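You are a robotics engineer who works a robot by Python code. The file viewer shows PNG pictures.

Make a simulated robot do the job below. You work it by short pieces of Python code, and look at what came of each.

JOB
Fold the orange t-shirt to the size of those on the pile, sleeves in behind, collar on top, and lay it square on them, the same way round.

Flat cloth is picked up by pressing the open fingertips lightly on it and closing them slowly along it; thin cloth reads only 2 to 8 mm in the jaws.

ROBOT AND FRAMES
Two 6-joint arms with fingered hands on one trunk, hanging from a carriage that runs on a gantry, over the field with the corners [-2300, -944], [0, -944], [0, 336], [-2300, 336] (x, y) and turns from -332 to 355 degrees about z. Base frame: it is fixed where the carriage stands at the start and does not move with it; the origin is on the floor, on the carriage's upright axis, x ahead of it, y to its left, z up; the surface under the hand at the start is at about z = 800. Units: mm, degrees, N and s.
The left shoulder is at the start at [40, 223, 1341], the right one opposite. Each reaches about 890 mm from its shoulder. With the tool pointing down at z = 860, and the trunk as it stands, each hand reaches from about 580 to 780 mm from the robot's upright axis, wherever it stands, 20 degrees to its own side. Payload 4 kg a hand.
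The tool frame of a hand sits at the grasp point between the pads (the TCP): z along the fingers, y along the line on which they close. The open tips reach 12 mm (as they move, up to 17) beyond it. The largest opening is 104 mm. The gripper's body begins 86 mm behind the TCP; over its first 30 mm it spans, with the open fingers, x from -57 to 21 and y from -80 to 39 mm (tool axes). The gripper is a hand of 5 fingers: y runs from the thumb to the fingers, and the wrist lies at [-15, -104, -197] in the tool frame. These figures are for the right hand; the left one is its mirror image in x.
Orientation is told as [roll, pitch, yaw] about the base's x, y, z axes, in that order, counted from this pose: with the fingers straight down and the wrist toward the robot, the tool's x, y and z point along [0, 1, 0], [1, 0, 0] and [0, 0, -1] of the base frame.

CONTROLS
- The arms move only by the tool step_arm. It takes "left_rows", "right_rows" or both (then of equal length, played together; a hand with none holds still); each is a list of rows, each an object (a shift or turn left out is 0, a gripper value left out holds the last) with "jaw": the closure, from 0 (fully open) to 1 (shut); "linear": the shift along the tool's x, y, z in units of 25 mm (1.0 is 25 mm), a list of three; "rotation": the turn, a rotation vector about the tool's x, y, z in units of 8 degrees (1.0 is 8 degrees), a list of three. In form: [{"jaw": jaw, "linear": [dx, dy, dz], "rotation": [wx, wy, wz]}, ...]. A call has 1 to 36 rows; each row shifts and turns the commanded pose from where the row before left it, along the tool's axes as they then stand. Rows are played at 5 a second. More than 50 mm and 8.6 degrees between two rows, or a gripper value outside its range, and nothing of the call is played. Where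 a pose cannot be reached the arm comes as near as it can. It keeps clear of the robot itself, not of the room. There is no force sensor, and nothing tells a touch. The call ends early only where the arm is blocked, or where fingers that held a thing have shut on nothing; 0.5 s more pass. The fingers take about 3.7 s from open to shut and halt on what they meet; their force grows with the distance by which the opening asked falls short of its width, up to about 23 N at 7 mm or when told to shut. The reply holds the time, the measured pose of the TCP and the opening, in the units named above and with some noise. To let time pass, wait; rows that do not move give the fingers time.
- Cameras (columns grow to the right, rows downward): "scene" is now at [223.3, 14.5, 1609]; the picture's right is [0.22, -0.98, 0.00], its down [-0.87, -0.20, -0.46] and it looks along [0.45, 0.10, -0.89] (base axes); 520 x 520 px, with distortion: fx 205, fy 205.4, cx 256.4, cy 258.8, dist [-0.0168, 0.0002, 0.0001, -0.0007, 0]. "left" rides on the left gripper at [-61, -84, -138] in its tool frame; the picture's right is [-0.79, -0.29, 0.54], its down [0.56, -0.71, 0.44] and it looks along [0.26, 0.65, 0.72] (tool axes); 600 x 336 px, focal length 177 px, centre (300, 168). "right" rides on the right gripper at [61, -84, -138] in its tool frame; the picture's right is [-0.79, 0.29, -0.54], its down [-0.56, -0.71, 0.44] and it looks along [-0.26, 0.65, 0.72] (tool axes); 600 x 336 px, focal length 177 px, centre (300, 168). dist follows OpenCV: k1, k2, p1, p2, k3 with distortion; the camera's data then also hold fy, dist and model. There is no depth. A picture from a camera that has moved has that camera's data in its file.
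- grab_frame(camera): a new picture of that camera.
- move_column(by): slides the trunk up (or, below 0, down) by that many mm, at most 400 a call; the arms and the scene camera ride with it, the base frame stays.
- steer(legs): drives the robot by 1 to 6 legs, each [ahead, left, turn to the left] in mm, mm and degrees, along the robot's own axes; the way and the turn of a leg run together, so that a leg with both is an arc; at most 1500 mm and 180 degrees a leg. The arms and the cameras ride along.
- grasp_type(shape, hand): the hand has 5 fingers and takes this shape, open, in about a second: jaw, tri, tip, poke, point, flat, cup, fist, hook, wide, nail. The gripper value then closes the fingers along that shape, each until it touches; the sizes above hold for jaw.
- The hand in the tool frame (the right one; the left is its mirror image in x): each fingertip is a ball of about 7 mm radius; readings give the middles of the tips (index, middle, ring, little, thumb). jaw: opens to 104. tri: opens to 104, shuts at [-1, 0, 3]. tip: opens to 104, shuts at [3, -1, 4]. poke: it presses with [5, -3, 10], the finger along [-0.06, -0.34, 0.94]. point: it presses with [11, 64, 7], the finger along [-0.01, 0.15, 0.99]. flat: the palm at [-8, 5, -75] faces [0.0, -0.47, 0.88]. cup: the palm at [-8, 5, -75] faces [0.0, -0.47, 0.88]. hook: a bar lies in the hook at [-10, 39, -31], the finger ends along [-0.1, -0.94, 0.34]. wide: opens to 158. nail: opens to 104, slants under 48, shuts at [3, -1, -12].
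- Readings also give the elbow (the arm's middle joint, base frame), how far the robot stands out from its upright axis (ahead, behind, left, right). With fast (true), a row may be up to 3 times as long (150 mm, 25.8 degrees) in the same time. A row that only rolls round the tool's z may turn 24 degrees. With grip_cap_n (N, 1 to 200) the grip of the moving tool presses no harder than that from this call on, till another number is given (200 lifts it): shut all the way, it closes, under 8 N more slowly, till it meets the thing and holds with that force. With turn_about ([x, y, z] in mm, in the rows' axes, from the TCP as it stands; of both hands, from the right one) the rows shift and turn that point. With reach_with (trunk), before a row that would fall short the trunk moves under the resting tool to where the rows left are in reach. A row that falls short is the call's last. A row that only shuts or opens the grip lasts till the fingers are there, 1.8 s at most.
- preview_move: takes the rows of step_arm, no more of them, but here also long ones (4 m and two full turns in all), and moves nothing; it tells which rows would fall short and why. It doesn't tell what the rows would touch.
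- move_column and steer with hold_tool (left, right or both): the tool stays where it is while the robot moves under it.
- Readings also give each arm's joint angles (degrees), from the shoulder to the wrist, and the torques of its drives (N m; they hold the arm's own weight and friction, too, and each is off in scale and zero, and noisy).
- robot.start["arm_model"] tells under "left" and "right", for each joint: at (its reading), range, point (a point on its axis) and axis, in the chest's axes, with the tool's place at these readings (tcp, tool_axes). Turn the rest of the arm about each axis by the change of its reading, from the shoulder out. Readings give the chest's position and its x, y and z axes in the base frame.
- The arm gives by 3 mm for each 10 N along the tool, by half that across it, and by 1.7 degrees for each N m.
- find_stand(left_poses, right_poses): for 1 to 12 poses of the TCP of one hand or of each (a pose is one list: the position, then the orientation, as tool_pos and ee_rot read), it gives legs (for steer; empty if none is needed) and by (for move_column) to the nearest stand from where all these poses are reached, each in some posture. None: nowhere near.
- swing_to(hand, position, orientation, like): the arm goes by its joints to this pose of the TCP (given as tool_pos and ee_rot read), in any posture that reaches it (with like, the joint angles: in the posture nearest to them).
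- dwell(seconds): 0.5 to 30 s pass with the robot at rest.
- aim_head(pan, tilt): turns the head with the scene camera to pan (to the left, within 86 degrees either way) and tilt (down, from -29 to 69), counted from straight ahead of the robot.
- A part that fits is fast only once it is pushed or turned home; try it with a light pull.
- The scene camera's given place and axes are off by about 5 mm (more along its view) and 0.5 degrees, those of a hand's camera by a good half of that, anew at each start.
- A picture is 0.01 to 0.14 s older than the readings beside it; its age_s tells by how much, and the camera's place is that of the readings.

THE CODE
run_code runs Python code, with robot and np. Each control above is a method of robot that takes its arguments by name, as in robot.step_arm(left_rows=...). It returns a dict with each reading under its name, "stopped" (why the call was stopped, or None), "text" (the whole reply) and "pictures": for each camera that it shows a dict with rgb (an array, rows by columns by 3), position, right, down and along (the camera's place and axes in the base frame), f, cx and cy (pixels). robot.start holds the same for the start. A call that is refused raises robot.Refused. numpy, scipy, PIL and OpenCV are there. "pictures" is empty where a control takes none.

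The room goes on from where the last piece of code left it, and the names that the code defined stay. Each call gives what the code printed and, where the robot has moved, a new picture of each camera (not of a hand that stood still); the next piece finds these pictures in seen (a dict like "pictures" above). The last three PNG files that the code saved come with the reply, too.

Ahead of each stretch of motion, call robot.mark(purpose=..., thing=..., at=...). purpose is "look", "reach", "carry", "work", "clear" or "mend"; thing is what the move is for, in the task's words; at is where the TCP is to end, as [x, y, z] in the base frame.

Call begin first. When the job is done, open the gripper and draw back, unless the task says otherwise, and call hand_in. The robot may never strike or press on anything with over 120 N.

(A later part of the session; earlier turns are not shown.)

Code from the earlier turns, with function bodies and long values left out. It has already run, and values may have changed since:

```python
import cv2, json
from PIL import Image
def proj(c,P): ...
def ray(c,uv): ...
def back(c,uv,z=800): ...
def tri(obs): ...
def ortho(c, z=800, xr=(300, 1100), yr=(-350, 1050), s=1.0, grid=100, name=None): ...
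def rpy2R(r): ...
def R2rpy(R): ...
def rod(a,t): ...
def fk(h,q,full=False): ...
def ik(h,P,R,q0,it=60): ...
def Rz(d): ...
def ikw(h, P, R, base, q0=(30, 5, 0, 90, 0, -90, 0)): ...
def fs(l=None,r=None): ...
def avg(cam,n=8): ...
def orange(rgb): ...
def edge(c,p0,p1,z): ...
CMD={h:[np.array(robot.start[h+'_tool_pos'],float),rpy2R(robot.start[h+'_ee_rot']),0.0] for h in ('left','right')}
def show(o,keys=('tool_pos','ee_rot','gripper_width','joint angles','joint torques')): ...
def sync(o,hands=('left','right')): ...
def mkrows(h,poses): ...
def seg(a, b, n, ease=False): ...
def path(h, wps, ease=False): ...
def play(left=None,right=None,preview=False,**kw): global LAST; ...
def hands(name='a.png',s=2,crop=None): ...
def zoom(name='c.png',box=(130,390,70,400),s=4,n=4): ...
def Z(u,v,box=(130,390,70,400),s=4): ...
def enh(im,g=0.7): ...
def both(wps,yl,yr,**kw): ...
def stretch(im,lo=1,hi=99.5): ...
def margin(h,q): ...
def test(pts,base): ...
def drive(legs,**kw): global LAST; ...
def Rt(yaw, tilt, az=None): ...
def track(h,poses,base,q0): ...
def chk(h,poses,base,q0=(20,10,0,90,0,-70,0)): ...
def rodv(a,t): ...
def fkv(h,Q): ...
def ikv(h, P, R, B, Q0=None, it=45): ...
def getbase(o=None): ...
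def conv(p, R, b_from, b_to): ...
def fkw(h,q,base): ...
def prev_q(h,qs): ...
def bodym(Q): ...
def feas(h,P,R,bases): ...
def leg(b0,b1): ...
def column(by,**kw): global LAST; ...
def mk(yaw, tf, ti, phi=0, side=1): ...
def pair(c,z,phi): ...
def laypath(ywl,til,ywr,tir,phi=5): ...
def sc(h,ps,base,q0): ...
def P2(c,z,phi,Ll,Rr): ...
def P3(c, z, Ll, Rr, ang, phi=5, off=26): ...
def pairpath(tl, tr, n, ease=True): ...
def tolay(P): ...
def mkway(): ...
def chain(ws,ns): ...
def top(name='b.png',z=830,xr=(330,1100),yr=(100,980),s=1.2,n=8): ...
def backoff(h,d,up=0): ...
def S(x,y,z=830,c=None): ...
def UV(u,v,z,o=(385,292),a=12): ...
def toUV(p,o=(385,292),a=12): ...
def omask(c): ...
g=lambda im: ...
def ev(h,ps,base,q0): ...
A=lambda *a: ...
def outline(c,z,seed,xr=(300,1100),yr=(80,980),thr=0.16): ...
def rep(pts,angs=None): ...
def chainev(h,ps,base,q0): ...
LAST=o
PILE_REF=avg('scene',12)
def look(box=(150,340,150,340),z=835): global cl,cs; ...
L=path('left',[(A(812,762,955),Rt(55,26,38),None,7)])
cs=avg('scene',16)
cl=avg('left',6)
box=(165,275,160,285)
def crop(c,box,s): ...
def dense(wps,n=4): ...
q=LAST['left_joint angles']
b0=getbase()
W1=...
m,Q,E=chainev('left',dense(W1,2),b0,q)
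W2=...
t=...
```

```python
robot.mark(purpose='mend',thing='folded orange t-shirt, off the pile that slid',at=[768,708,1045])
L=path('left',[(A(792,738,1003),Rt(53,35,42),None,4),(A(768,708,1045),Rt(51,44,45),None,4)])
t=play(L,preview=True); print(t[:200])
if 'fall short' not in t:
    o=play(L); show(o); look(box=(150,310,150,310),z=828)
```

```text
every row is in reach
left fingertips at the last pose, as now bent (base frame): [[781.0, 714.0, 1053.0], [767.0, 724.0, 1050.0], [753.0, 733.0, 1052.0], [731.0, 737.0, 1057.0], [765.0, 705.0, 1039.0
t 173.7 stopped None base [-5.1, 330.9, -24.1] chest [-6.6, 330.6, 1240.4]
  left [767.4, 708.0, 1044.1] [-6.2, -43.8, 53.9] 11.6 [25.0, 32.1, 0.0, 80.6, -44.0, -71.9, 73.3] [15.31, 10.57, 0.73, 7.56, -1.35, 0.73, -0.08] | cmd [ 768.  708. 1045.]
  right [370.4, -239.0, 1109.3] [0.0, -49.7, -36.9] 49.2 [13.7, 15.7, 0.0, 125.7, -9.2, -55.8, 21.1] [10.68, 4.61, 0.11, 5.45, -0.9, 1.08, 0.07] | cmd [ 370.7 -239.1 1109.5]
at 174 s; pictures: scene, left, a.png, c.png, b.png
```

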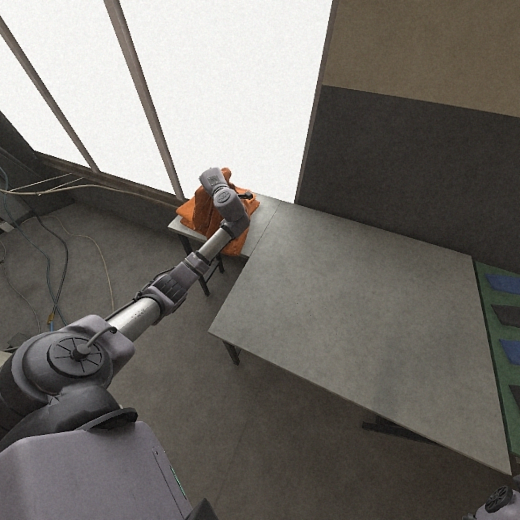

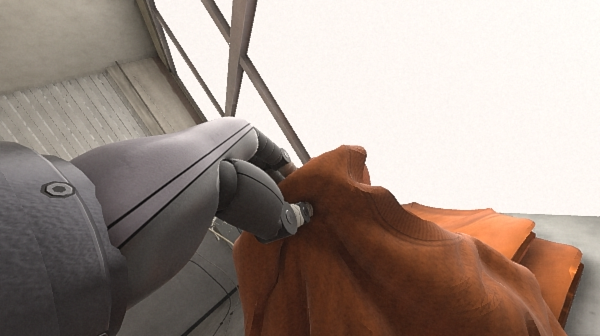

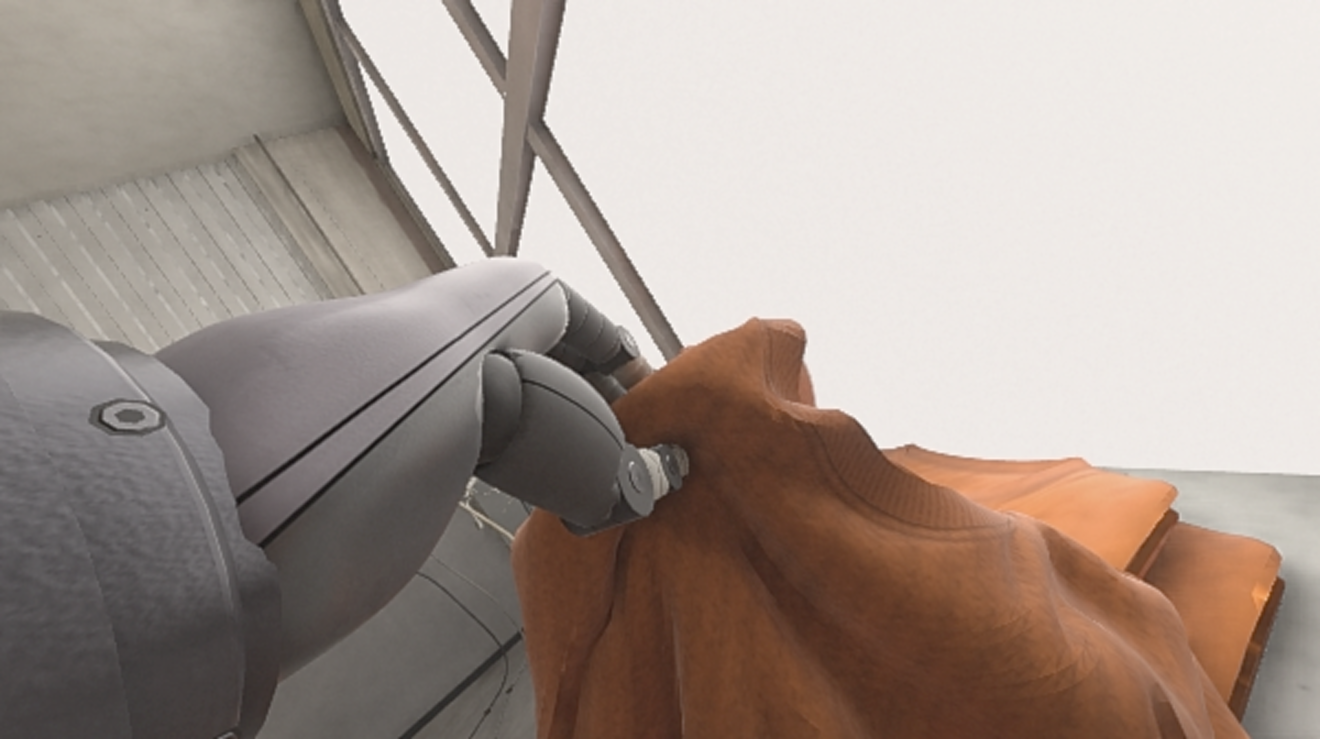

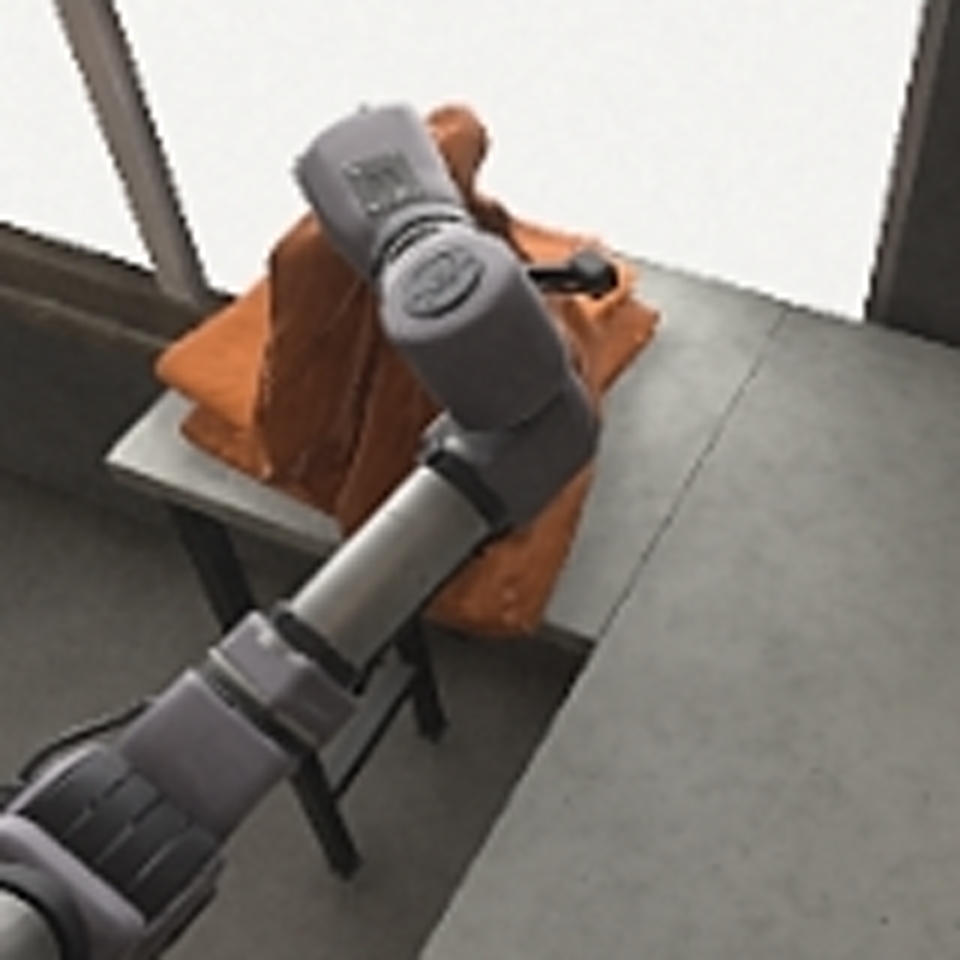

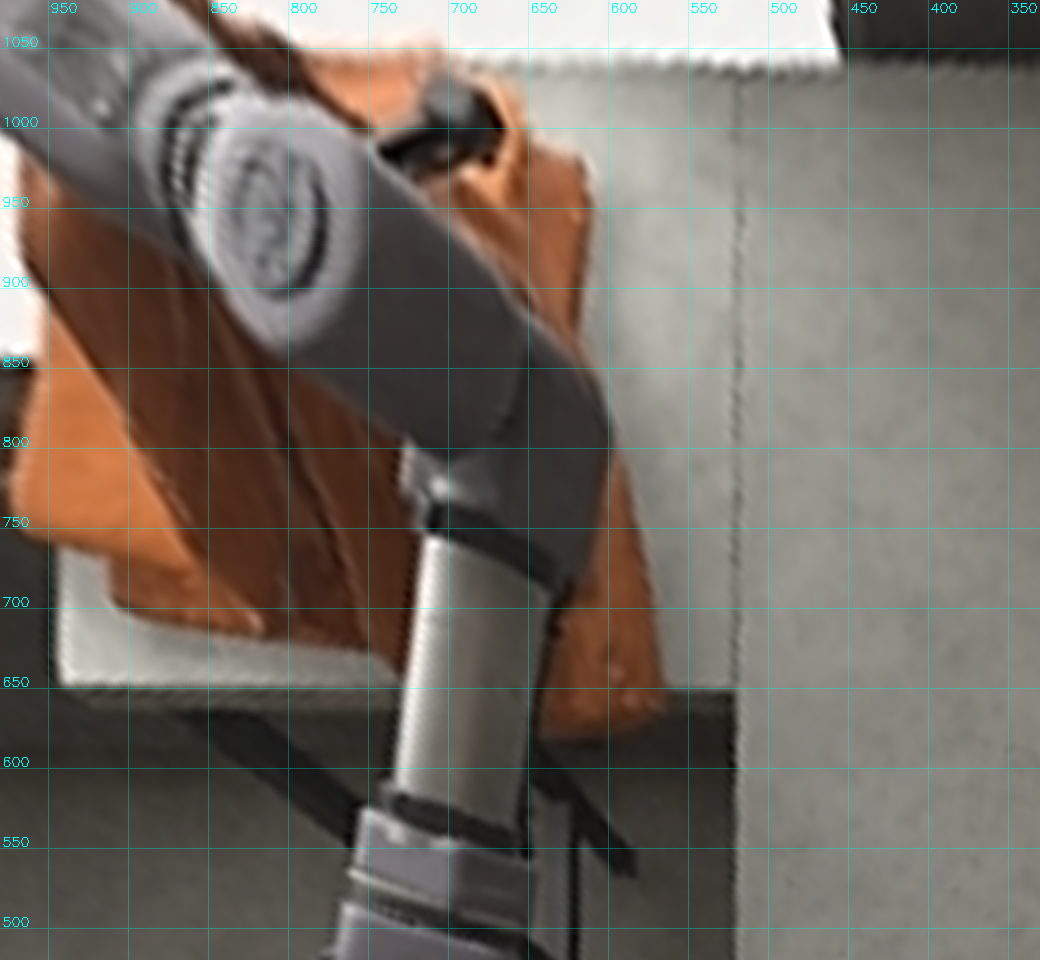

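```python
Dp=A(435,10,0); d44=A(np.cos(np.radians(44)),np.sin(np.radians(44)),0)
LAY=[(Dp+15*d44+A(0,0,1130),Rt(48,45,44)),(Dp+110*d44+A(0,0,1085),Rt(48,40,44)),(Dp+200*d44+A(0,0,1015),Rt(48,30,44)),(Dp+270*d44+A(0,0,920),Rt(48,18,44)),(Dp+300*d44+A(0,0,828),Rt(48,6,44))]
res=[]
for bx in (-200,-140,-80,-20):
  for by in (-200,-140,-80,0,80,160):
    for hd in (-30,-40,-50,-60,-70):
        res.append((bx,by,hd))
N=len(res); Q0=np.tile([20,10,0,100,-40,-80,70.],(N,1)); worst=np.full(N,99.)
for p,r in LAY:
    Q,e,mg,pts=ikv('left',[p]*N,[r]*N,[(a,b_,c,1240) for a,b_,c in res],Q0=Q0,it=60); mm=np.where(e<1,np.minimum(mg,bodym(Q)),-e); worst=np.minimum(worst,mm); Q0=Q
for i in np.argsort(-worst)[:14]: print(res[i],worst[i].round(0),Q[i].round(0))
```

```text
(-140, -200, -30) 14.0 [ 26.  42.   0.  52.  -1. -63.  65.]
(-200, 160, -50) 14.0 [ 35.  31.   0.  47. -18. -79.  83.]
(-200, -80, -40) 13.0 [ 30.  41.   0.  44.  -6. -65.  72.]
(-200, 0, -40) 13.0 [ 35.  33.   0.  45. -14. -69.  74.]
(-200, 80, -50) 11.0 [ 24.  40.   0.  56.  -7. -78.  83.]
(-140, -140, -30) 9.0 [ 27.  36.   0.  57.  -7. -68.  67.]
(-200, -80, -30) 9.0 [ 52.  27.   0.  20. -24. -54.  70.]
(-200, -140, -40) 8.0 [ 29.  46.   0.  40.  -0. -59.  69.]
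(-140, -80, -40) 8.0 [  9.  47.   0.  71.   4. -76.  81.]
(-80, -200, -30) 7.0 [  5.  49.   0.  75.   7. -71.  76.]
(-200, 80, -40) 7.0 [ 42.  26.   0.  39. -23. -71.  78.]
(-140, 160, -50) 5.0 [ 21.  32.   0.  70. -14. -91.  86.]
(-200, 0, -50) 4.0 [ 14.  49.   0.  59.   5. -74.  84.]
(-140, 80, -50) 4.0 [  9.  43.   0.  77.  -1. -89.  90.]
at 174 s; pictures: none, as the robot has not moved
```

```python
robot.mark(purpose='mend',thing='folded orange t-shirt, back to the table',at=[650,216,828])
P0,R0=conv(Dp+15*d44+A(0,0,1150),Rt(48,45,44),(-200,0,-40,1240),getbase())
print(P0)
L=path('left',[(A(730,660,1112),Rt(54,46,48),None,4),(A(680,605,1150),Rt(58,46,53),None,4),(A(P0[0],P0[1],1152),R0,None,6)])
t=play(L,preview=True); print(t[:200])
if 'fall short' not in t:
    o=play(L); show(o); look(box=(150,340,150,340),z=828)
```

```text
[ 609.4  525.5 1150.4]
left hand would fall short: row 4, 5, 6, 7, 8, 9, 10 (row 4: joint 3 at its end (1 is at the shoulder); short by 15.0 mm and 15.0 degrees; another posture of the arm reaches the last pose; with reach_
at 174 s; pictures: scene
```

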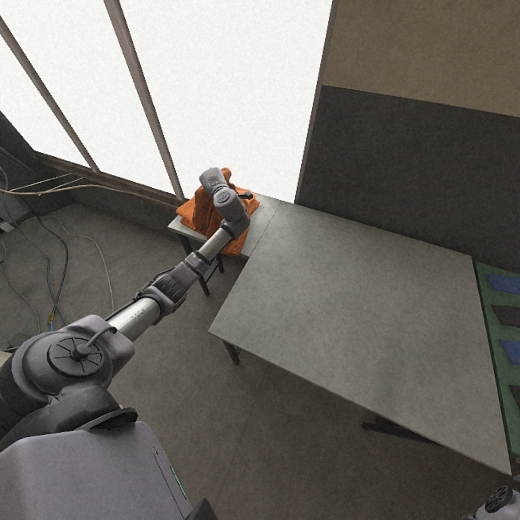

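```python
q=LAST['left_joint angles']; b0=getbase()
for W in ([(A(730,660,1112),Rt(54,46,48)),(A(680,605,1150),Rt(58,46,53)),(A(P0[0],P0[1],1152),R0)],
          [(A(738,650,1105),Rt(60,44,50)),(A(700,585,1145),Rt(64,44,55)),(A(P0[0],P0[1],1152),R0)],
          [(A(745,655,1105),Rt(58,38,45)),(A(715,585,1145),Rt(64,38,50)),(A(660,500,1152),Rt(64,40,55))]):
    m,Q,E=chainev('left',dense([(CMD['left'][0],CMD['left'][1])]+W,3),b0,q); print(m.round(0)); print(Q.round(0))
```

```text
[  32.   13. -270. -246. -210. -167.    0.   15.   14.]
[[  35.   23.    0.   64.  -72.  -83.   95.]
 [  52.   19.    0.   34.  -87. -102.  121.]
 [  93.   17.    0.    2.  -79. -115.  172.]
 [  92.   16.    0.    2.  -80. -115.  171.]
 [  90.   14.    0.    2.  -81. -115.  168.]
 [  86.   12.    0.    2.  -83. -115.  160.]
 [  47.   10.    0.   56. -100. -115.   99.]
 [  38.    4.    0.   83.  -95. -100.   73.]
 [  34.   -2.    0.  101.  -84.  -93.   47.]]
[  30.   10. -333. -327. -326. -328.  -23.   13.   14.]
[[  37.   22.    0.   61.  -73.  -85.   96.]
 [  59.   17.    0.   21.  -86. -105.  127.]
 [ 101.   17.    0.    2.  -73. -115.  172.]
 [ 102.   15.    0.    2.  -74. -115.  172.]
 [ 102.   13.    0.    2.  -74. -115.  172.]
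 [ 104.   11.    0.    2.  -74. -115.  172.]
 [  54.    9.    0.   45.  -98. -115.  104.]
 [  40.    4.    0.   79.  -96. -102.   75.]
 [  34.   -2.    0.  101.  -84.  -93.   47.]]
[  30.   12. -329. -332. -339. -351. -342. -339. -342.]
[[  38.   23.    0.   61.  -71.  -85.   93.]
 [  58.   18.    0.   25.  -83. -103.  121.]
 [ 102.   17.    0.    2.  -71. -115.  172.]
 [ 103.   15.    0.    2.  -70. -115.  172.]
 [ 105.   13.    0.    2.  -70. -115.  172.]
 [ 108.   11.    0.    2.  -69. -115.  172.]
 [ 106.    8.    0.    2.  -68. -115.  172.]
 [ 106.    4.    0.    2.  -68. -115.  172.]
 [ 106.    1.    0.    2.  -67. -115.  172.]]
at 174 s; pictures: none, as the robot has not moved
```

```python
LAY=[(Dp+15*d44+A(0,0,1160),Rt(48,45,44)),(Dp+70*d44+A(0,0,1115),Rt(48,42,44)),(Dp+140*d44+A(0,0,1070),Rt(48,38,44)),(Dp+200*d44+A(0,0,1015),Rt(48,32,44)),(Dp+270*d44+A(0,0,920),Rt(48,22,44)),(Dp+300*d44+A(0,0,828),Rt(48,12,44))]
res=[(bx,by,hd) for bx in (-200,-160,-120,-80,-40) for by in (-200,-140,-80,-20,40,100,160) for hd in (-25,-32,-39,-46,-53,-60)]
N=len(res)
for cz in (1340,1360):
    Q0=np.tile([20,10,0,100,-40,-80,70.],(N,1)); worst=np.full(N,99.); Qs=[]
    for p,r in LAY:
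        Q,e,mg,pts=ikv('left',[p]*N,[r]*N,[(a,b_,c,cz) for a,b_,c in res],Q0=Q0,it=60); mm=np.where(e<1,np.minimum(mg,bodym(Q)),-e); worst=np.minimum(worst,mm); Q0=Q; Qs.append(Q)
    for i in np.argsort(-worst)[:7]: print(cz,res[i],worst[i].round(0),Qs[0][i].round(0),Q[i].round(0))
```

```text
1340 (-40, -200, -39) -153.0 [  11.   22.    0.   92. -106. -115.   95.] [ 27.  27.   0.  17. -39. -97. 141.]
1340 (-40, -140, -39) -159.0 [  17.   13.    0.   87. -115. -115.   95.] [ 38.  24.   0.   2. -44. -96. 148.]
1340 (-120, -200, -46) -171.0 [  14.   32.    0.   80.  -89. -115.  106.] [ 34.  32.   0.   2. -36. -85. 138.]
1340 (-80, -80, -46) -172.0 [  24.   16.    0.   75. -112. -115.   98.] [  30.   26.    0.   17.  -36. -104.  141.]
1340 (-80, -140, -46) -173.0 [  16.   23.    0.   83. -105. -115.   97.] [ 35.  29.   0.   2. -37. -93. 144.]
1340 (-40, -80, -46) -180.0 [  19.   14.    0.   84. -119. -115.   91.] [  29.   25.    0.   17.  -35. -107.  145.]
1340 (-160, -80, -53) -181.0 [  27.   26.    0.   63.  -92. -115.  111.] [ 36.  31.   0.   2. -33. -91. 138.]
1360 (-120, -140, -46) -167.0 [  21.   23.    0.   72.  -95. -115.  110.] [ 28.  29.   0.  17. -33. -95. 137.]
1360 (-120, -200, -46) -174.0 [  13.   30.    0.   78.  -86. -115.  111.] [ 33.  31.   0.   2. -35. -84. 138.]
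1360 (-80, -140, -46) -175.0 [  16.   22.    0.   80. -102. -115.  102.] [ 34.  28.   0.   2. -36. -92. 144.]
1360 (-80, -80, -46) -176.0 [  23.   14.    0.   72. -108. -115.  104.] [ 37.  25.   0.   2. -38. -97. 147.]
1360 (-40, -80, -46) -186.0 [  18.   13.    0.   80. -116. -115.   97.] [  28.   24.    0.   17.  -34. -106.  145.]
1360 (-80, -200, -46) -187.0 [   8.   29.    0.   86.  -93. -115.  104.] [ 22.  31.   0.  17. -29. -93. 137.]
1360 (-80, -20, -46) -188.0 [  31.    7.    0.   61. -111. -115.  110.] [  32.   21.    0.   17.  -37. -107.  145.]
at 174 s; pictures: none, as the robot has not moved
```

```python
q=LAST['left_joint angles']; b0=getbase(); c0=(CMD['left'][0],CMD['left'][1])
for tgt in ([680,600],[620,520],[640,440],[680,480],[700,400]):
    for R in (Rt(51,44,45),Rt(55,55,52),Rt(60,45,55),Rt(45,50,42)):
        m,Q,E=chainev('left',dense([c0,(A(tgt[0],tgt[1],1045),R)],5),b0,q); print(tgt,R2rpy(R).round(0),m.round(0),Q[-1].round(0))
```

```text
[680, 600] [ -6. -44.  53.] [  36.   27.   15.    1. -144.] [  76.   10.    0.    2.  -75. -115.  169.]
[680, 600] [ -4. -55.  57.] [  37.   26.   12.  -21. -247.] [  84.   10.    0.    2.  -77. -115.  172.]
[680, 600] [ -5. -45.  62.] [  35.   24.   10.  -50. -283.] [  89.   10.    0.    2.  -70. -115.  172.]
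[680, 600] [ -4. -50.  47.] [ 38.  29.  18.   4. -52.] [  62.   10.    0.    3.  -84. -115.  160.]
[620, 520] [ -6. -44.  53.] [  35.   24.   11.  -24. -114.] [  52.    2.    0.   27.  -90. -115.  141.]
[620, 520] [ -4. -55.  57.] [  35.   24.    9.  -50. -200.] [  75.    1.    0.    2.  -75. -115.  172.]
[620, 520] [ -5. -45.  62.] [  34.   21.    6.  -61. -233.] [  81.    0.    0.    2.  -67. -115.  172.]
[620, 520] [ -4. -50.  47.] [ 36.  26.  14.  -4. -92.] [  47.    2.    0.   33.  -97. -115.  140.]
[640, 440] [ -6. -44.  53.] [  35.   23.    8.  -51. -280.] [  89.   -8.    0.    2.  -66. -115.  172.]
[640, 440] [ -4. -55.  57.] [  35.   23.    6. -127. -341.] [  93.   -8.    0.    2.  -70. -115.  172.]
[640, 440] [ -5. -45.  62.] [  34.   21.    3. -173. -367.] [ 100.   -8.    0.    2.  -60. -115.  172.]
[640, 440] [ -4. -50.  47.] [  35.   26.   12.  -31. -232.] [  81.   -7.    0.    2.  -75. -115.  172.]
[680, 480] [ -6. -44.  53.] [  36.   25.   10.  -34. -301.] [  92.   -2.    0.    2.  -67. -115.  172.]
[680, 480] [ -4. -55.  57.] [  36.   24.    7. -215. -352.] [  95.   -2.    0.    2.  -71. -115.  172.]
[680, 480] [ -5. -45.  62.] [  35.   22.    5. -244. -366.] [ 103.   -2.    0.    2.  -62. -115.  172.]
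[680, 480] [ -4. -50.  47.] [  36.   27.   14.  -18. -256.] [  86.   -2.    0.    2.  -75. -115.  172.]
[700, 400] [ -6. -44.  53.] [  35.   24.    7. -280. -398.] [ 107.  -11.    0.    2.  -59. -115.  172.]
[700, 400] [ -4. -55.  57.] [  35.   23.    3. -325. -432.] [ 109.  -11.    0.    2.  -63. -115.  172.]
[700, 400] [ -5. -45.  62.] [  35.   21.    1. -358. -475.] [ 113.  -11.    0.    2.  -56. -115.  172.]
[700, 400] [ -4. -50.  47.] [  35.   26.   10. -235. -381.] [ 100.  -10.    0.    2.  -67. -115.  172.]
at 174 s; pictures: none, as the robot has not moved
```

```python
print(b0,c0[0],q)
for p,R in dense([c0,(A(680,600,1045),Rt(51,44,45))],5):
    m,Q,pts=ev('left',[(p,R)],b0,q); print(p.round(0),m.round(0),Q[0].round(0),pts[0].round(0).tolist())
print(np.round(robot.start['arm_model']['left']['axis'],2), robot.start['arm_model']['left']['tcp'])
```

```text
(-6.6, 330.6, -24.255699319201078, 1240.4) [ 768.  708. 1045.] [25.0, 32.1, 0.0, 80.6, -44.0, -71.9, 73.3]
[ 750.  686. 1045.] [36.] [ 28.  25.   0.  74. -63. -79.  86.] [[92.0, 453.0, 1240.0], [121.0, 517.0, 1240.0], [340.0, 577.0, 980.0], [441.0, 558.0, 976.0], [624.0, 506.0, 1085.0], [651.0, 554.0, 1083.0]]
[ 733.  665. 1045.] [27.] [ 33.  19.   0.  64. -77. -88.  99.] [[92.0, 453.0, 1240.0], [121.0, 517.0, 1240.0], [353.0, 537.0, 985.0], [453.0, 518.0, 970.0], [644.0, 460.0, 1061.0], [660.0, 513.0, 1064.0]]
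[ 715.  643. 1045.] [15.] [  40.   15.    0.   50.  -86. -100.  113.] [[92.0, 453.0, 1240.0], [121.0, 517.0, 1240.0], [373.0, 503.0, 1004.0], [471.0, 484.0, 976.0], [671.0, 424.0, 1042.0], [675.0, 478.0, 1049.0]]
[ 698.  622. 1045.] [1.] [  49.   13.    0.   32.  -88. -114.  130.] [[92.0, 453.0, 1240.0], [121.0, 517.0, 1240.0], [402.0, 473.0, 1043.0], [494.0, 456.0, 999.0], [703.0, 398.0, 1030.0], [694.0, 452.0, 1039.0]]
[ 680.  600. 1045.] [-144.] [  76.   10.    0.    2.  -75. -115.  169.] [[92.0, 453.0, 1240.0], [121.0, 517.0, 1240.0], [452.0, 431.0, 1189.0], [540.0, 409.0, 1140.0], [755.0, 368.0, 1158.0], [743.0, 422.0, 1152.0]]
[[ 0.  -1.   0. ]
 [ 0.9  0.   0.5]
 [ 0.   0.   0. ]
 [ 0.  -1.  -0. ]
 [-0.6  0.  -0.8]
 [-0.  -1.  -0. ]
 [-0.6  0.   0.8]] [557.9, 275.8, -249.2]
at 174 s; pictures: none, as the robot has not moved
```

```python
import types,builtins
used=set()
for nm,fn in list(globals().items()):
    if isinstance(fn,types.FunctionType) and fn.__globals__ is globals():
        def names(co):
            s=set(co.co_names)
            for c in co.co_consts:
                if isinstance(c,types.CodeType): s|=names(c)
            return s
        for n_ in names(fn.__code__):
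            if n_ in globals() and not isinstance(globals()[n_],(types.FunctionType,types.ModuleType,type)): used.add((n_,nm))
print(sorted(used))
```

```text
[('A11', 'S'), ('ACT', 'fk'), ('ACT', 'fkv'), ('ACT', 'ik'), ('ACT', 'ikv'), ('ACT', 'margin'), ('CMD', 'backoff'), ('CMD', 'chain'), ('CMD', 'fn'), ('CMD', 'mkrows'), ('CMD', 'pairpath'), ('CMD', 'path'), ('CMD', 'play'), ('CMD', 'show'), ('CMD', 'sync'), ('LAST', 'column'), ('LAST', 'drive'), ('LAST', 'getbase'), ('LAST', 'play'), ('LAY', 'tolay'), ('MD', 'fk'), ('MD', 'fkv'), ('MD', 'ik'), ('MD', 'ikv'), ('MD', 'margin'), ('R0', 'R2rpy'), ('R0', 'rpy2R'), ('SEP', 'pair'), ('b', 'tolay'), ('cl', 'look'), ('cs', 'look'), ('robot', 'avg'), ('robot', 'column'), ('robot', 'drive'), ('robot', 'fs'), ('robot', 'hands'), ('robot', 'play')]
at 174 s; pictures: none, as the robot has not moved
```

```python
R0=np.array([[0,1,0],[1,0,0],[0,0,-1.]])
print(R2rpy(CMD['left'][1]),LAST['left_ee_rot'])
LAY=[(Dp+15*d44+A(0,0,1150),Rt(48,45,44)),(Dp+70*d44+A(0,0,1112),Rt(48,42,44)),(Dp+140*d44+A(0,0,1070),Rt(48,38,44)),(Dp+200*d44+A(0,0,1015),Rt(48,32,44)),(Dp+270*d44+A(0,0,920),Rt(48,20,44)),(Dp+300*d44+A(0,0,828),Rt(48,8,44))]
for bb in ((-200,0,-40,1240),(-200,160,-50,1240),(-200,60,-44,1240),(-180,100,-48,1240)):
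    Ph,Rh=conv(LAY[0][0],LAY[0][1],bb,getbase())
    W=[c0,(A(730,660,1112),Rt(54,46,48)),(A(680,605,1150),Rt(58,46,53)),(Ph,Rh)]
    m,Q,E=chainev('left',dense(W,2),getbase(),LAST['left_joint angles'])
    m2,Q2,E2=chainev('left',LAY,bb,Q[-1]); print(bb,Ph.round(0),m.round(0),m2.round(0))
```

```text
[ -5.8 -43.7  53.3] [-6.2, -43.8, 53.9]
(-200, 0, -40, 1240) [ 609.  525. 1150.] [37. 33. 28. 25. 23. 14.] [14. 19. 19. 21. 32. 44.]
(-200, 160, -50, 1240) [ 636.  485. 1150.] [37. 33. 28. 25. 21. 14.] [14. 14. 14. 16. 24. 37.]
(-200, 60, -44, 1240) [ 615.  512. 1150.] [37. 33. 28. 25. 23. 14.] [14. 17. 17. 19. 28. 41.]
(-180, 100, -48, 1240) [ 598.  510. 1150.] [37. 33. 28. 25. 21. 13.] [13. 14. 12. 13. 21. 34.]
at 174 s; pictures: none, as the robot has not moved
```

```python
robot.mark(purpose='mend',thing='folded orange t-shirt, back to the table',at=[650,218,828])
BB=(-200,60,-44,1240); Ph,Rh=conv(LAY[0][0],LAY[0][1],BB,getbase())
L=path('left',[(A(730,660,1112),Rt(54,46,48),None,4),(A(680,600,1150),Rt(60,46,55),None,4),(Ph+A(0,0,2),Rh,None,6)])
t=play(L,preview=True); print(t[:200])
if 'fall short' not in t:
    o=play(L); show(o); look(box=(150,340,150,340),z=828)
```

```text
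every row is in reach
left fingertips at the last pose, as now bent (base frame): [[625.0, 521.0, 1160.0], [609.0, 527.0, 1158.0], [592.0, 531.0, 1160.0], [571.0, 528.0, 1164.0], [613.0, 507.0, 1146.0
t 177.8 stopped None base [-5.1, 330.9, -24.1] chest [-6.6, 330.6, 1240.4]
  left [613.0, 511.1, 1151.8] [-4.4, -44.9, 69.8] 11.2 [36.9, -3.9, 0.0, 95.8, -88.4, -95.4, 50.8] [17.29, -0.26, 0.66, 5.79, -1.05, 1.2, -0.01] | cmd [ 614.6  511.5 1152.4]
  right [370.4, -238.9, 1109.3] [0.0, -49.7, -36.9] 49.2 [13.7, 15.7, 0.0, 125.7, -9.2, -55.8, 21.1] [10.53, 5.01, 0.31, 5.48, -0.89, 1.08, 0.06] | cmd [ 370.7 -239.1 1109.5]
at 178 s; pictures: scene, left, a.png, c.png, b.png
```

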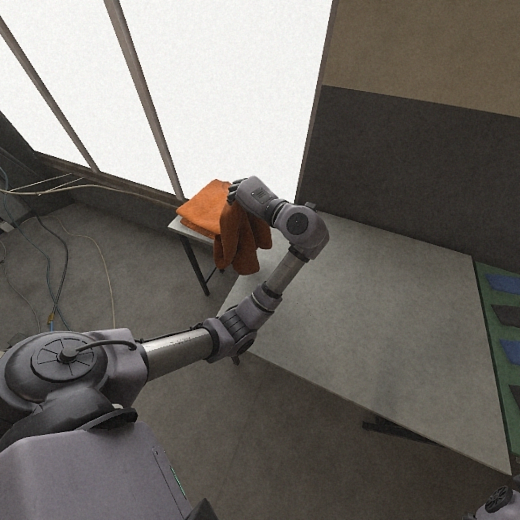

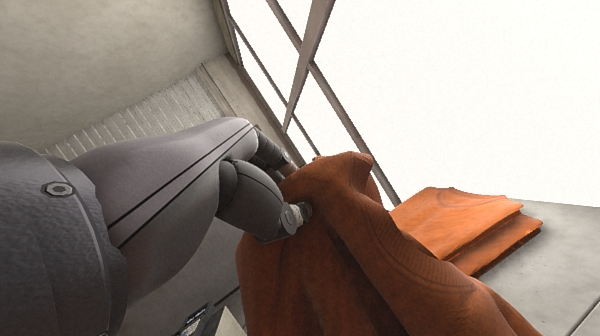

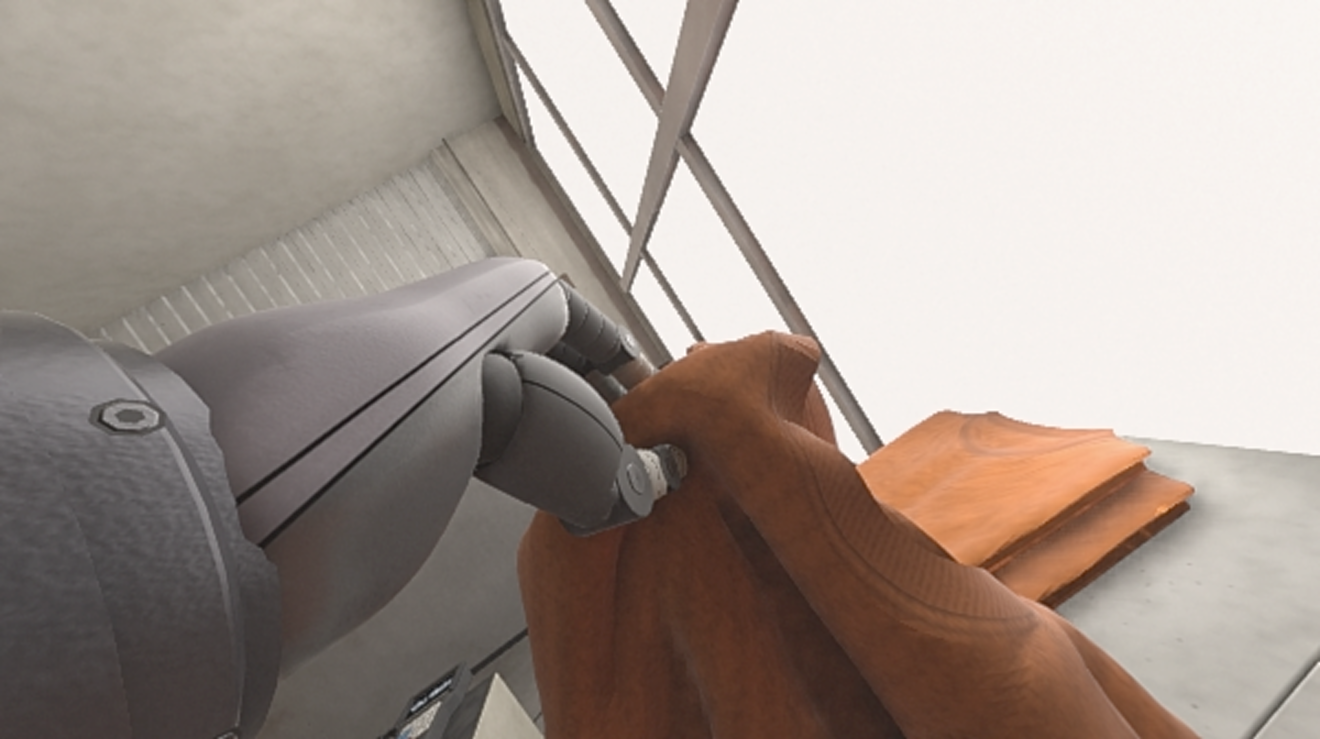

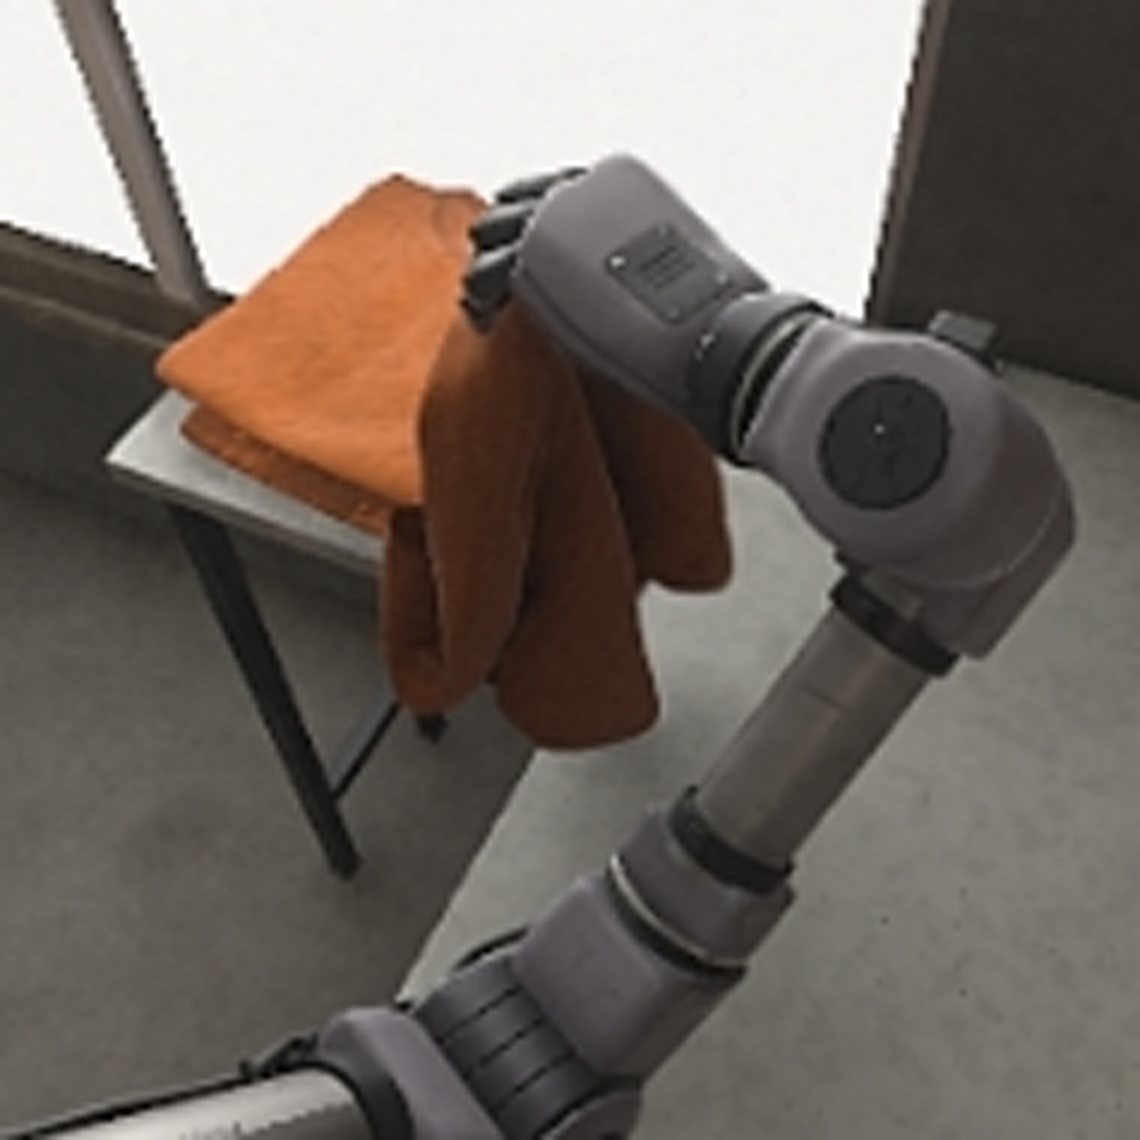

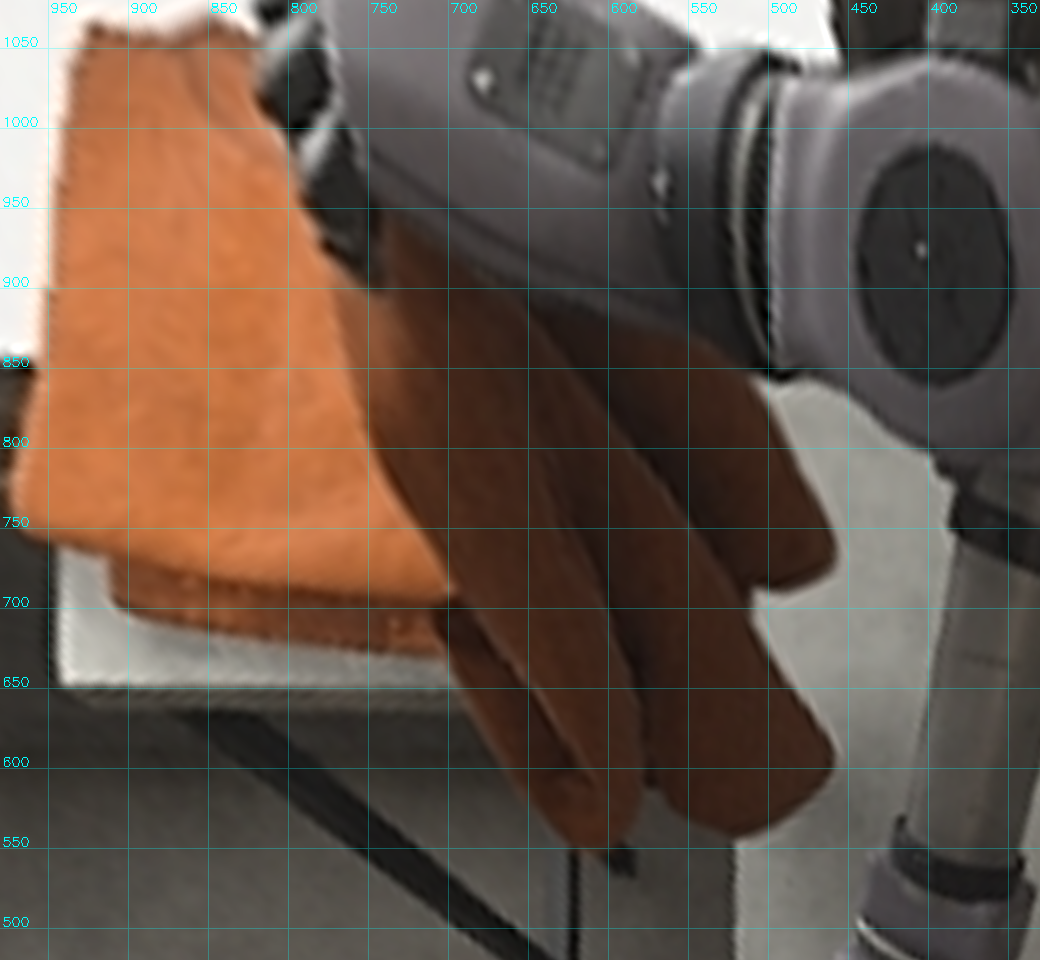

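```python
b=getbase(); lg=leg(b,BB); print(lg)
o=drive([lg]); show(o); print(getbase())
cs=zoom('c.png',box=(130,360,130,380),s=4,n=8)
cl=avg('left',4); Image.fromarray(cv2.resize(g(cl['rgb']),None,fx=2.2,fy=2.2,interpolation=cv2.INTER_CUBIC)).save('a.png')
ortho(cs,z=830,xr=(300,900),yr=(-250,400),s=1.5,grid=50,name='b.png')
```

```text
[-8.317431106208483, -334.1557099253512, -19.744300680798922]
t 182.9 stopped None base [-191.0, 70.1, -43.7] chest [-194.0, 66.9, 1240.4]
  left [451.3, 30.1, 1151.4] [-4.5, -44.9, 50.4] 11.2 [36.9, -3.8, 0.0, 95.6, -88.3, -95.5, 51.0] [17.15, -0.81, 0.76, 5.78, -1.04, 1.34, -0.06] | cmd [ 451.3   30.1 1151.4]
  right [-28.9, -595.9, 1109.4] [0.0, -49.7, -56.4] 49.2 [13.7, 15.7, 0.0, 125.7, -9.2, -55.8, 21.1] [11.01, 4.95, 0.24, 5.39, -0.82, 1.03, 0.06] | cmd [ -28.9 -595.9 1109.4]
(-194.0, 66.9, -43.77233437225386, 1240.4)
at 183 s; pictures: scene, right, left, c.png, a.png, b.png
```

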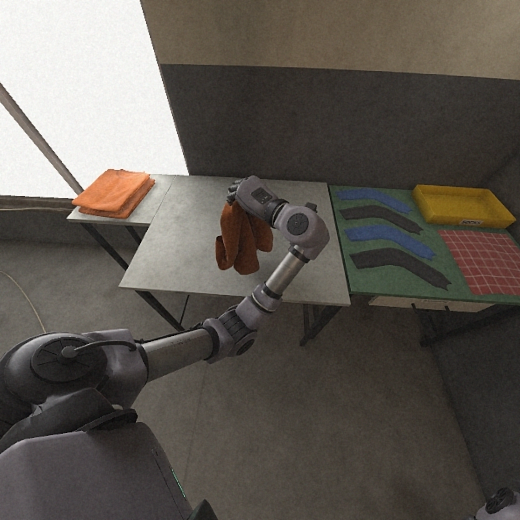

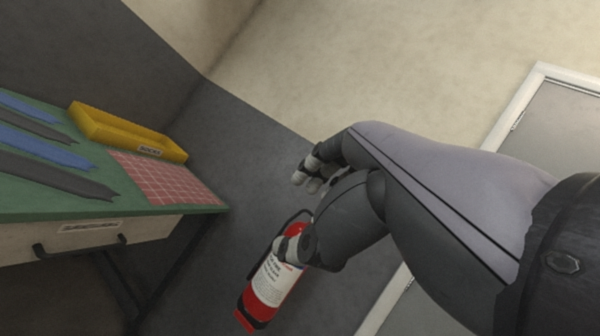

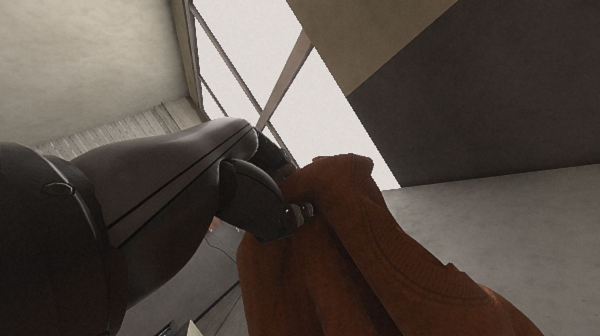

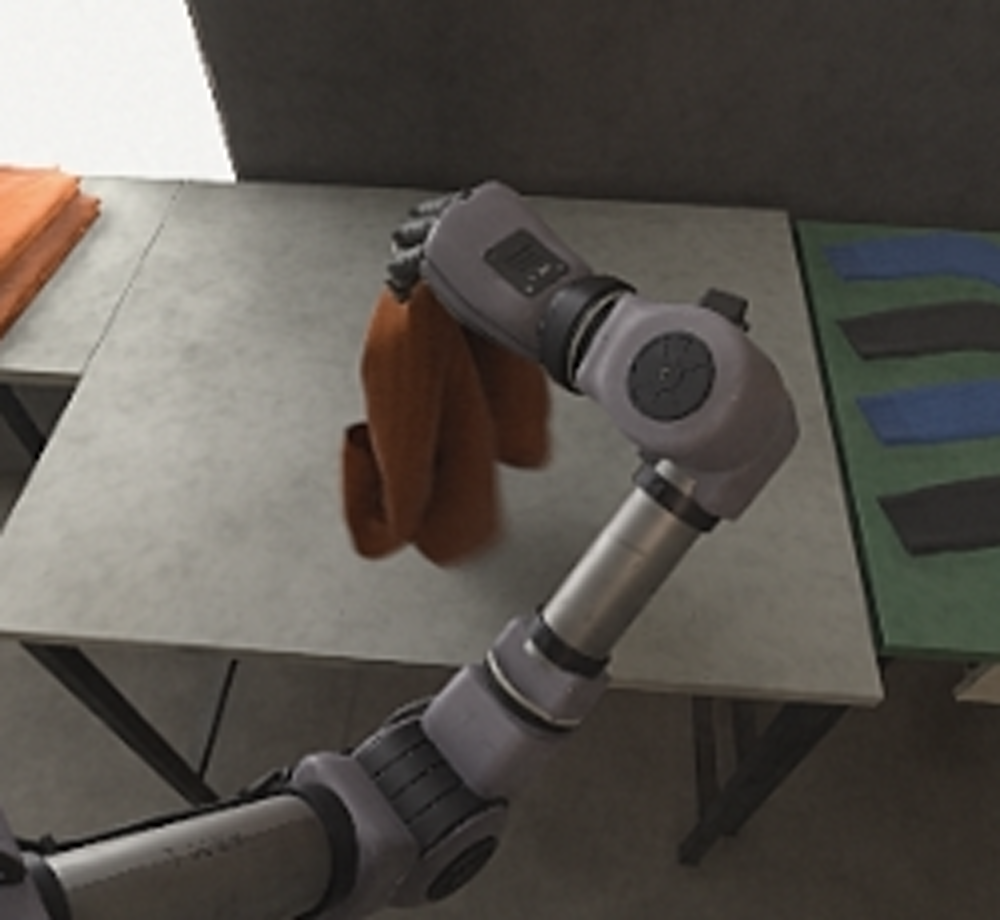

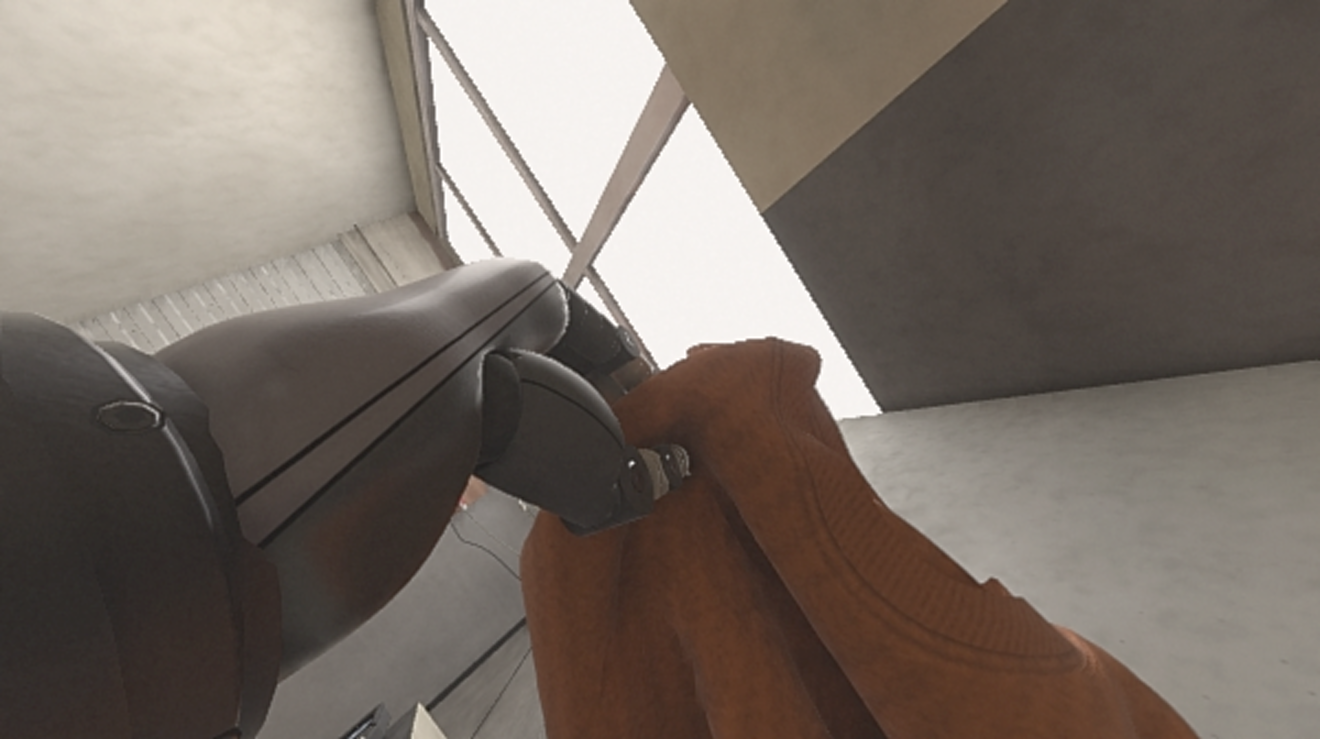

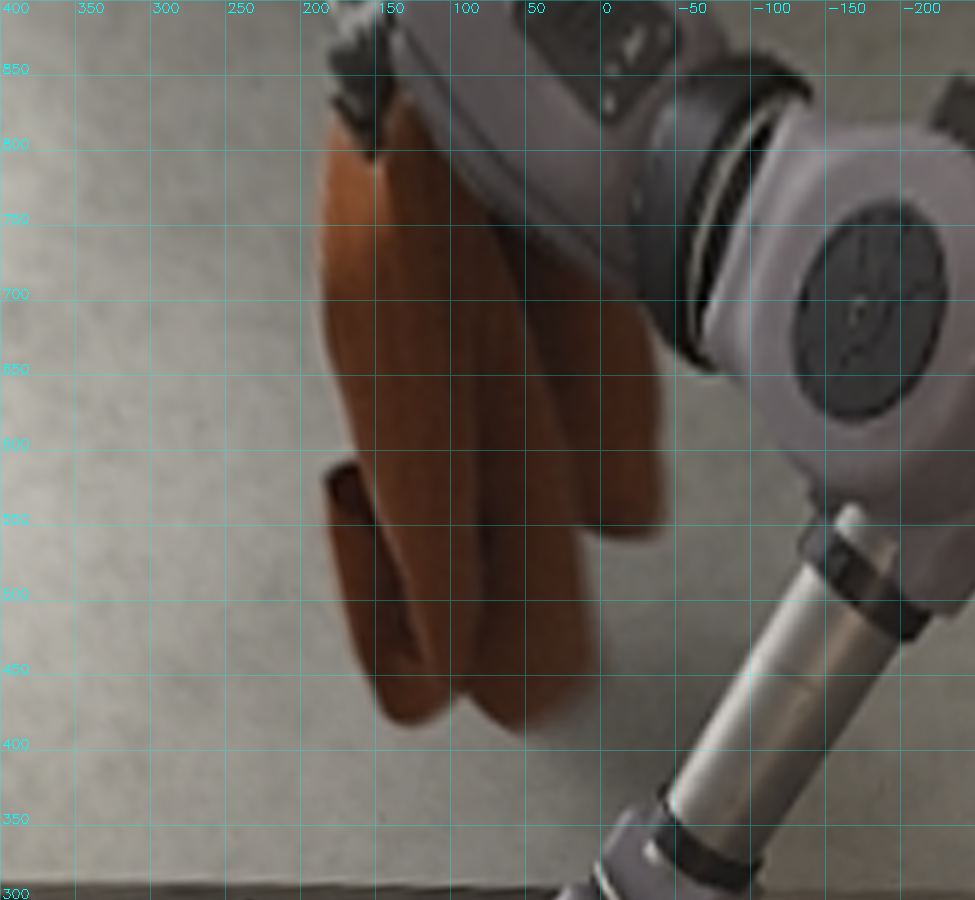

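```python
s0=A(451,30,0); d=A(np.cos(np.radians(41)),np.sin(np.radians(41)),0)
L=path('left',[(s0+30*d+A(0,0,1105),Rt(50,43,44),None,3),(s0+110*d+A(0,0,1055),Rt(49,38,43),None,5),(s0+195*d+A(0,0,985),Rt(48,30,42),None,6)])
t=play(L,preview=True); print(t[:200])
def look2(box=(150,330,160,340),z=822,xr=(330,880),yr=(-150,400)):
    global cl,cs
    cl=avg('left',4); Image.fromarray(cv2.resize(g(cl['rgb']),None,fx=2.2,fy=2.2,interpolation=cv2.INTER_CUBIC)).save('a.png')
    cs=avg('scene',8); Image.fromarray(crop(cs,box,6)).save('c.png'); ortho(cs,z=z,xr=xr,yr=yr,s=1.7,grid=50,name='b.png')
if 'fall short' not in t:
    o=play(L); show(o); look2()
```

```text
every row is in reach
left fingertips at the last pose, as now bent (base frame): [[613.0, 165.0, 990.0], [600.0, 175.0, 988.0], [585.0, 184.0, 990.0], [566.0, 191.0, 998.0], [595.0, 153.0, 981.0]]
t 189.7 stopped None base [-191.2, 69.9, -43.7] chest [-194.0, 66.8, 1240.4]
  left [598.1, 158.1, 985.0] [-3.4, -29.9, 49.1] 10.2 [27.5, 24.7, 0.0, 80.1, -43.8, -93.2, 74.5] [16.51, 8.36, 0.76, 6.85, -1.33, 0.71, -0.01] | cmd [598.2 157.9 985. ]
  right [-29.0, -596.0, 1109.4] [0.0, -49.7, -56.4] 49.2 [13.7, 15.7, 0.0, 125.7, -9.2, -55.8, 21.1] [10.92, 4.0, 0.13, 5.28, -0.96, 1.05, 0.02] | cmd [ -28.9 -595.9 1109.4]
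at 190 s; pictures: scene, left, a.png, c.png, b.png
```

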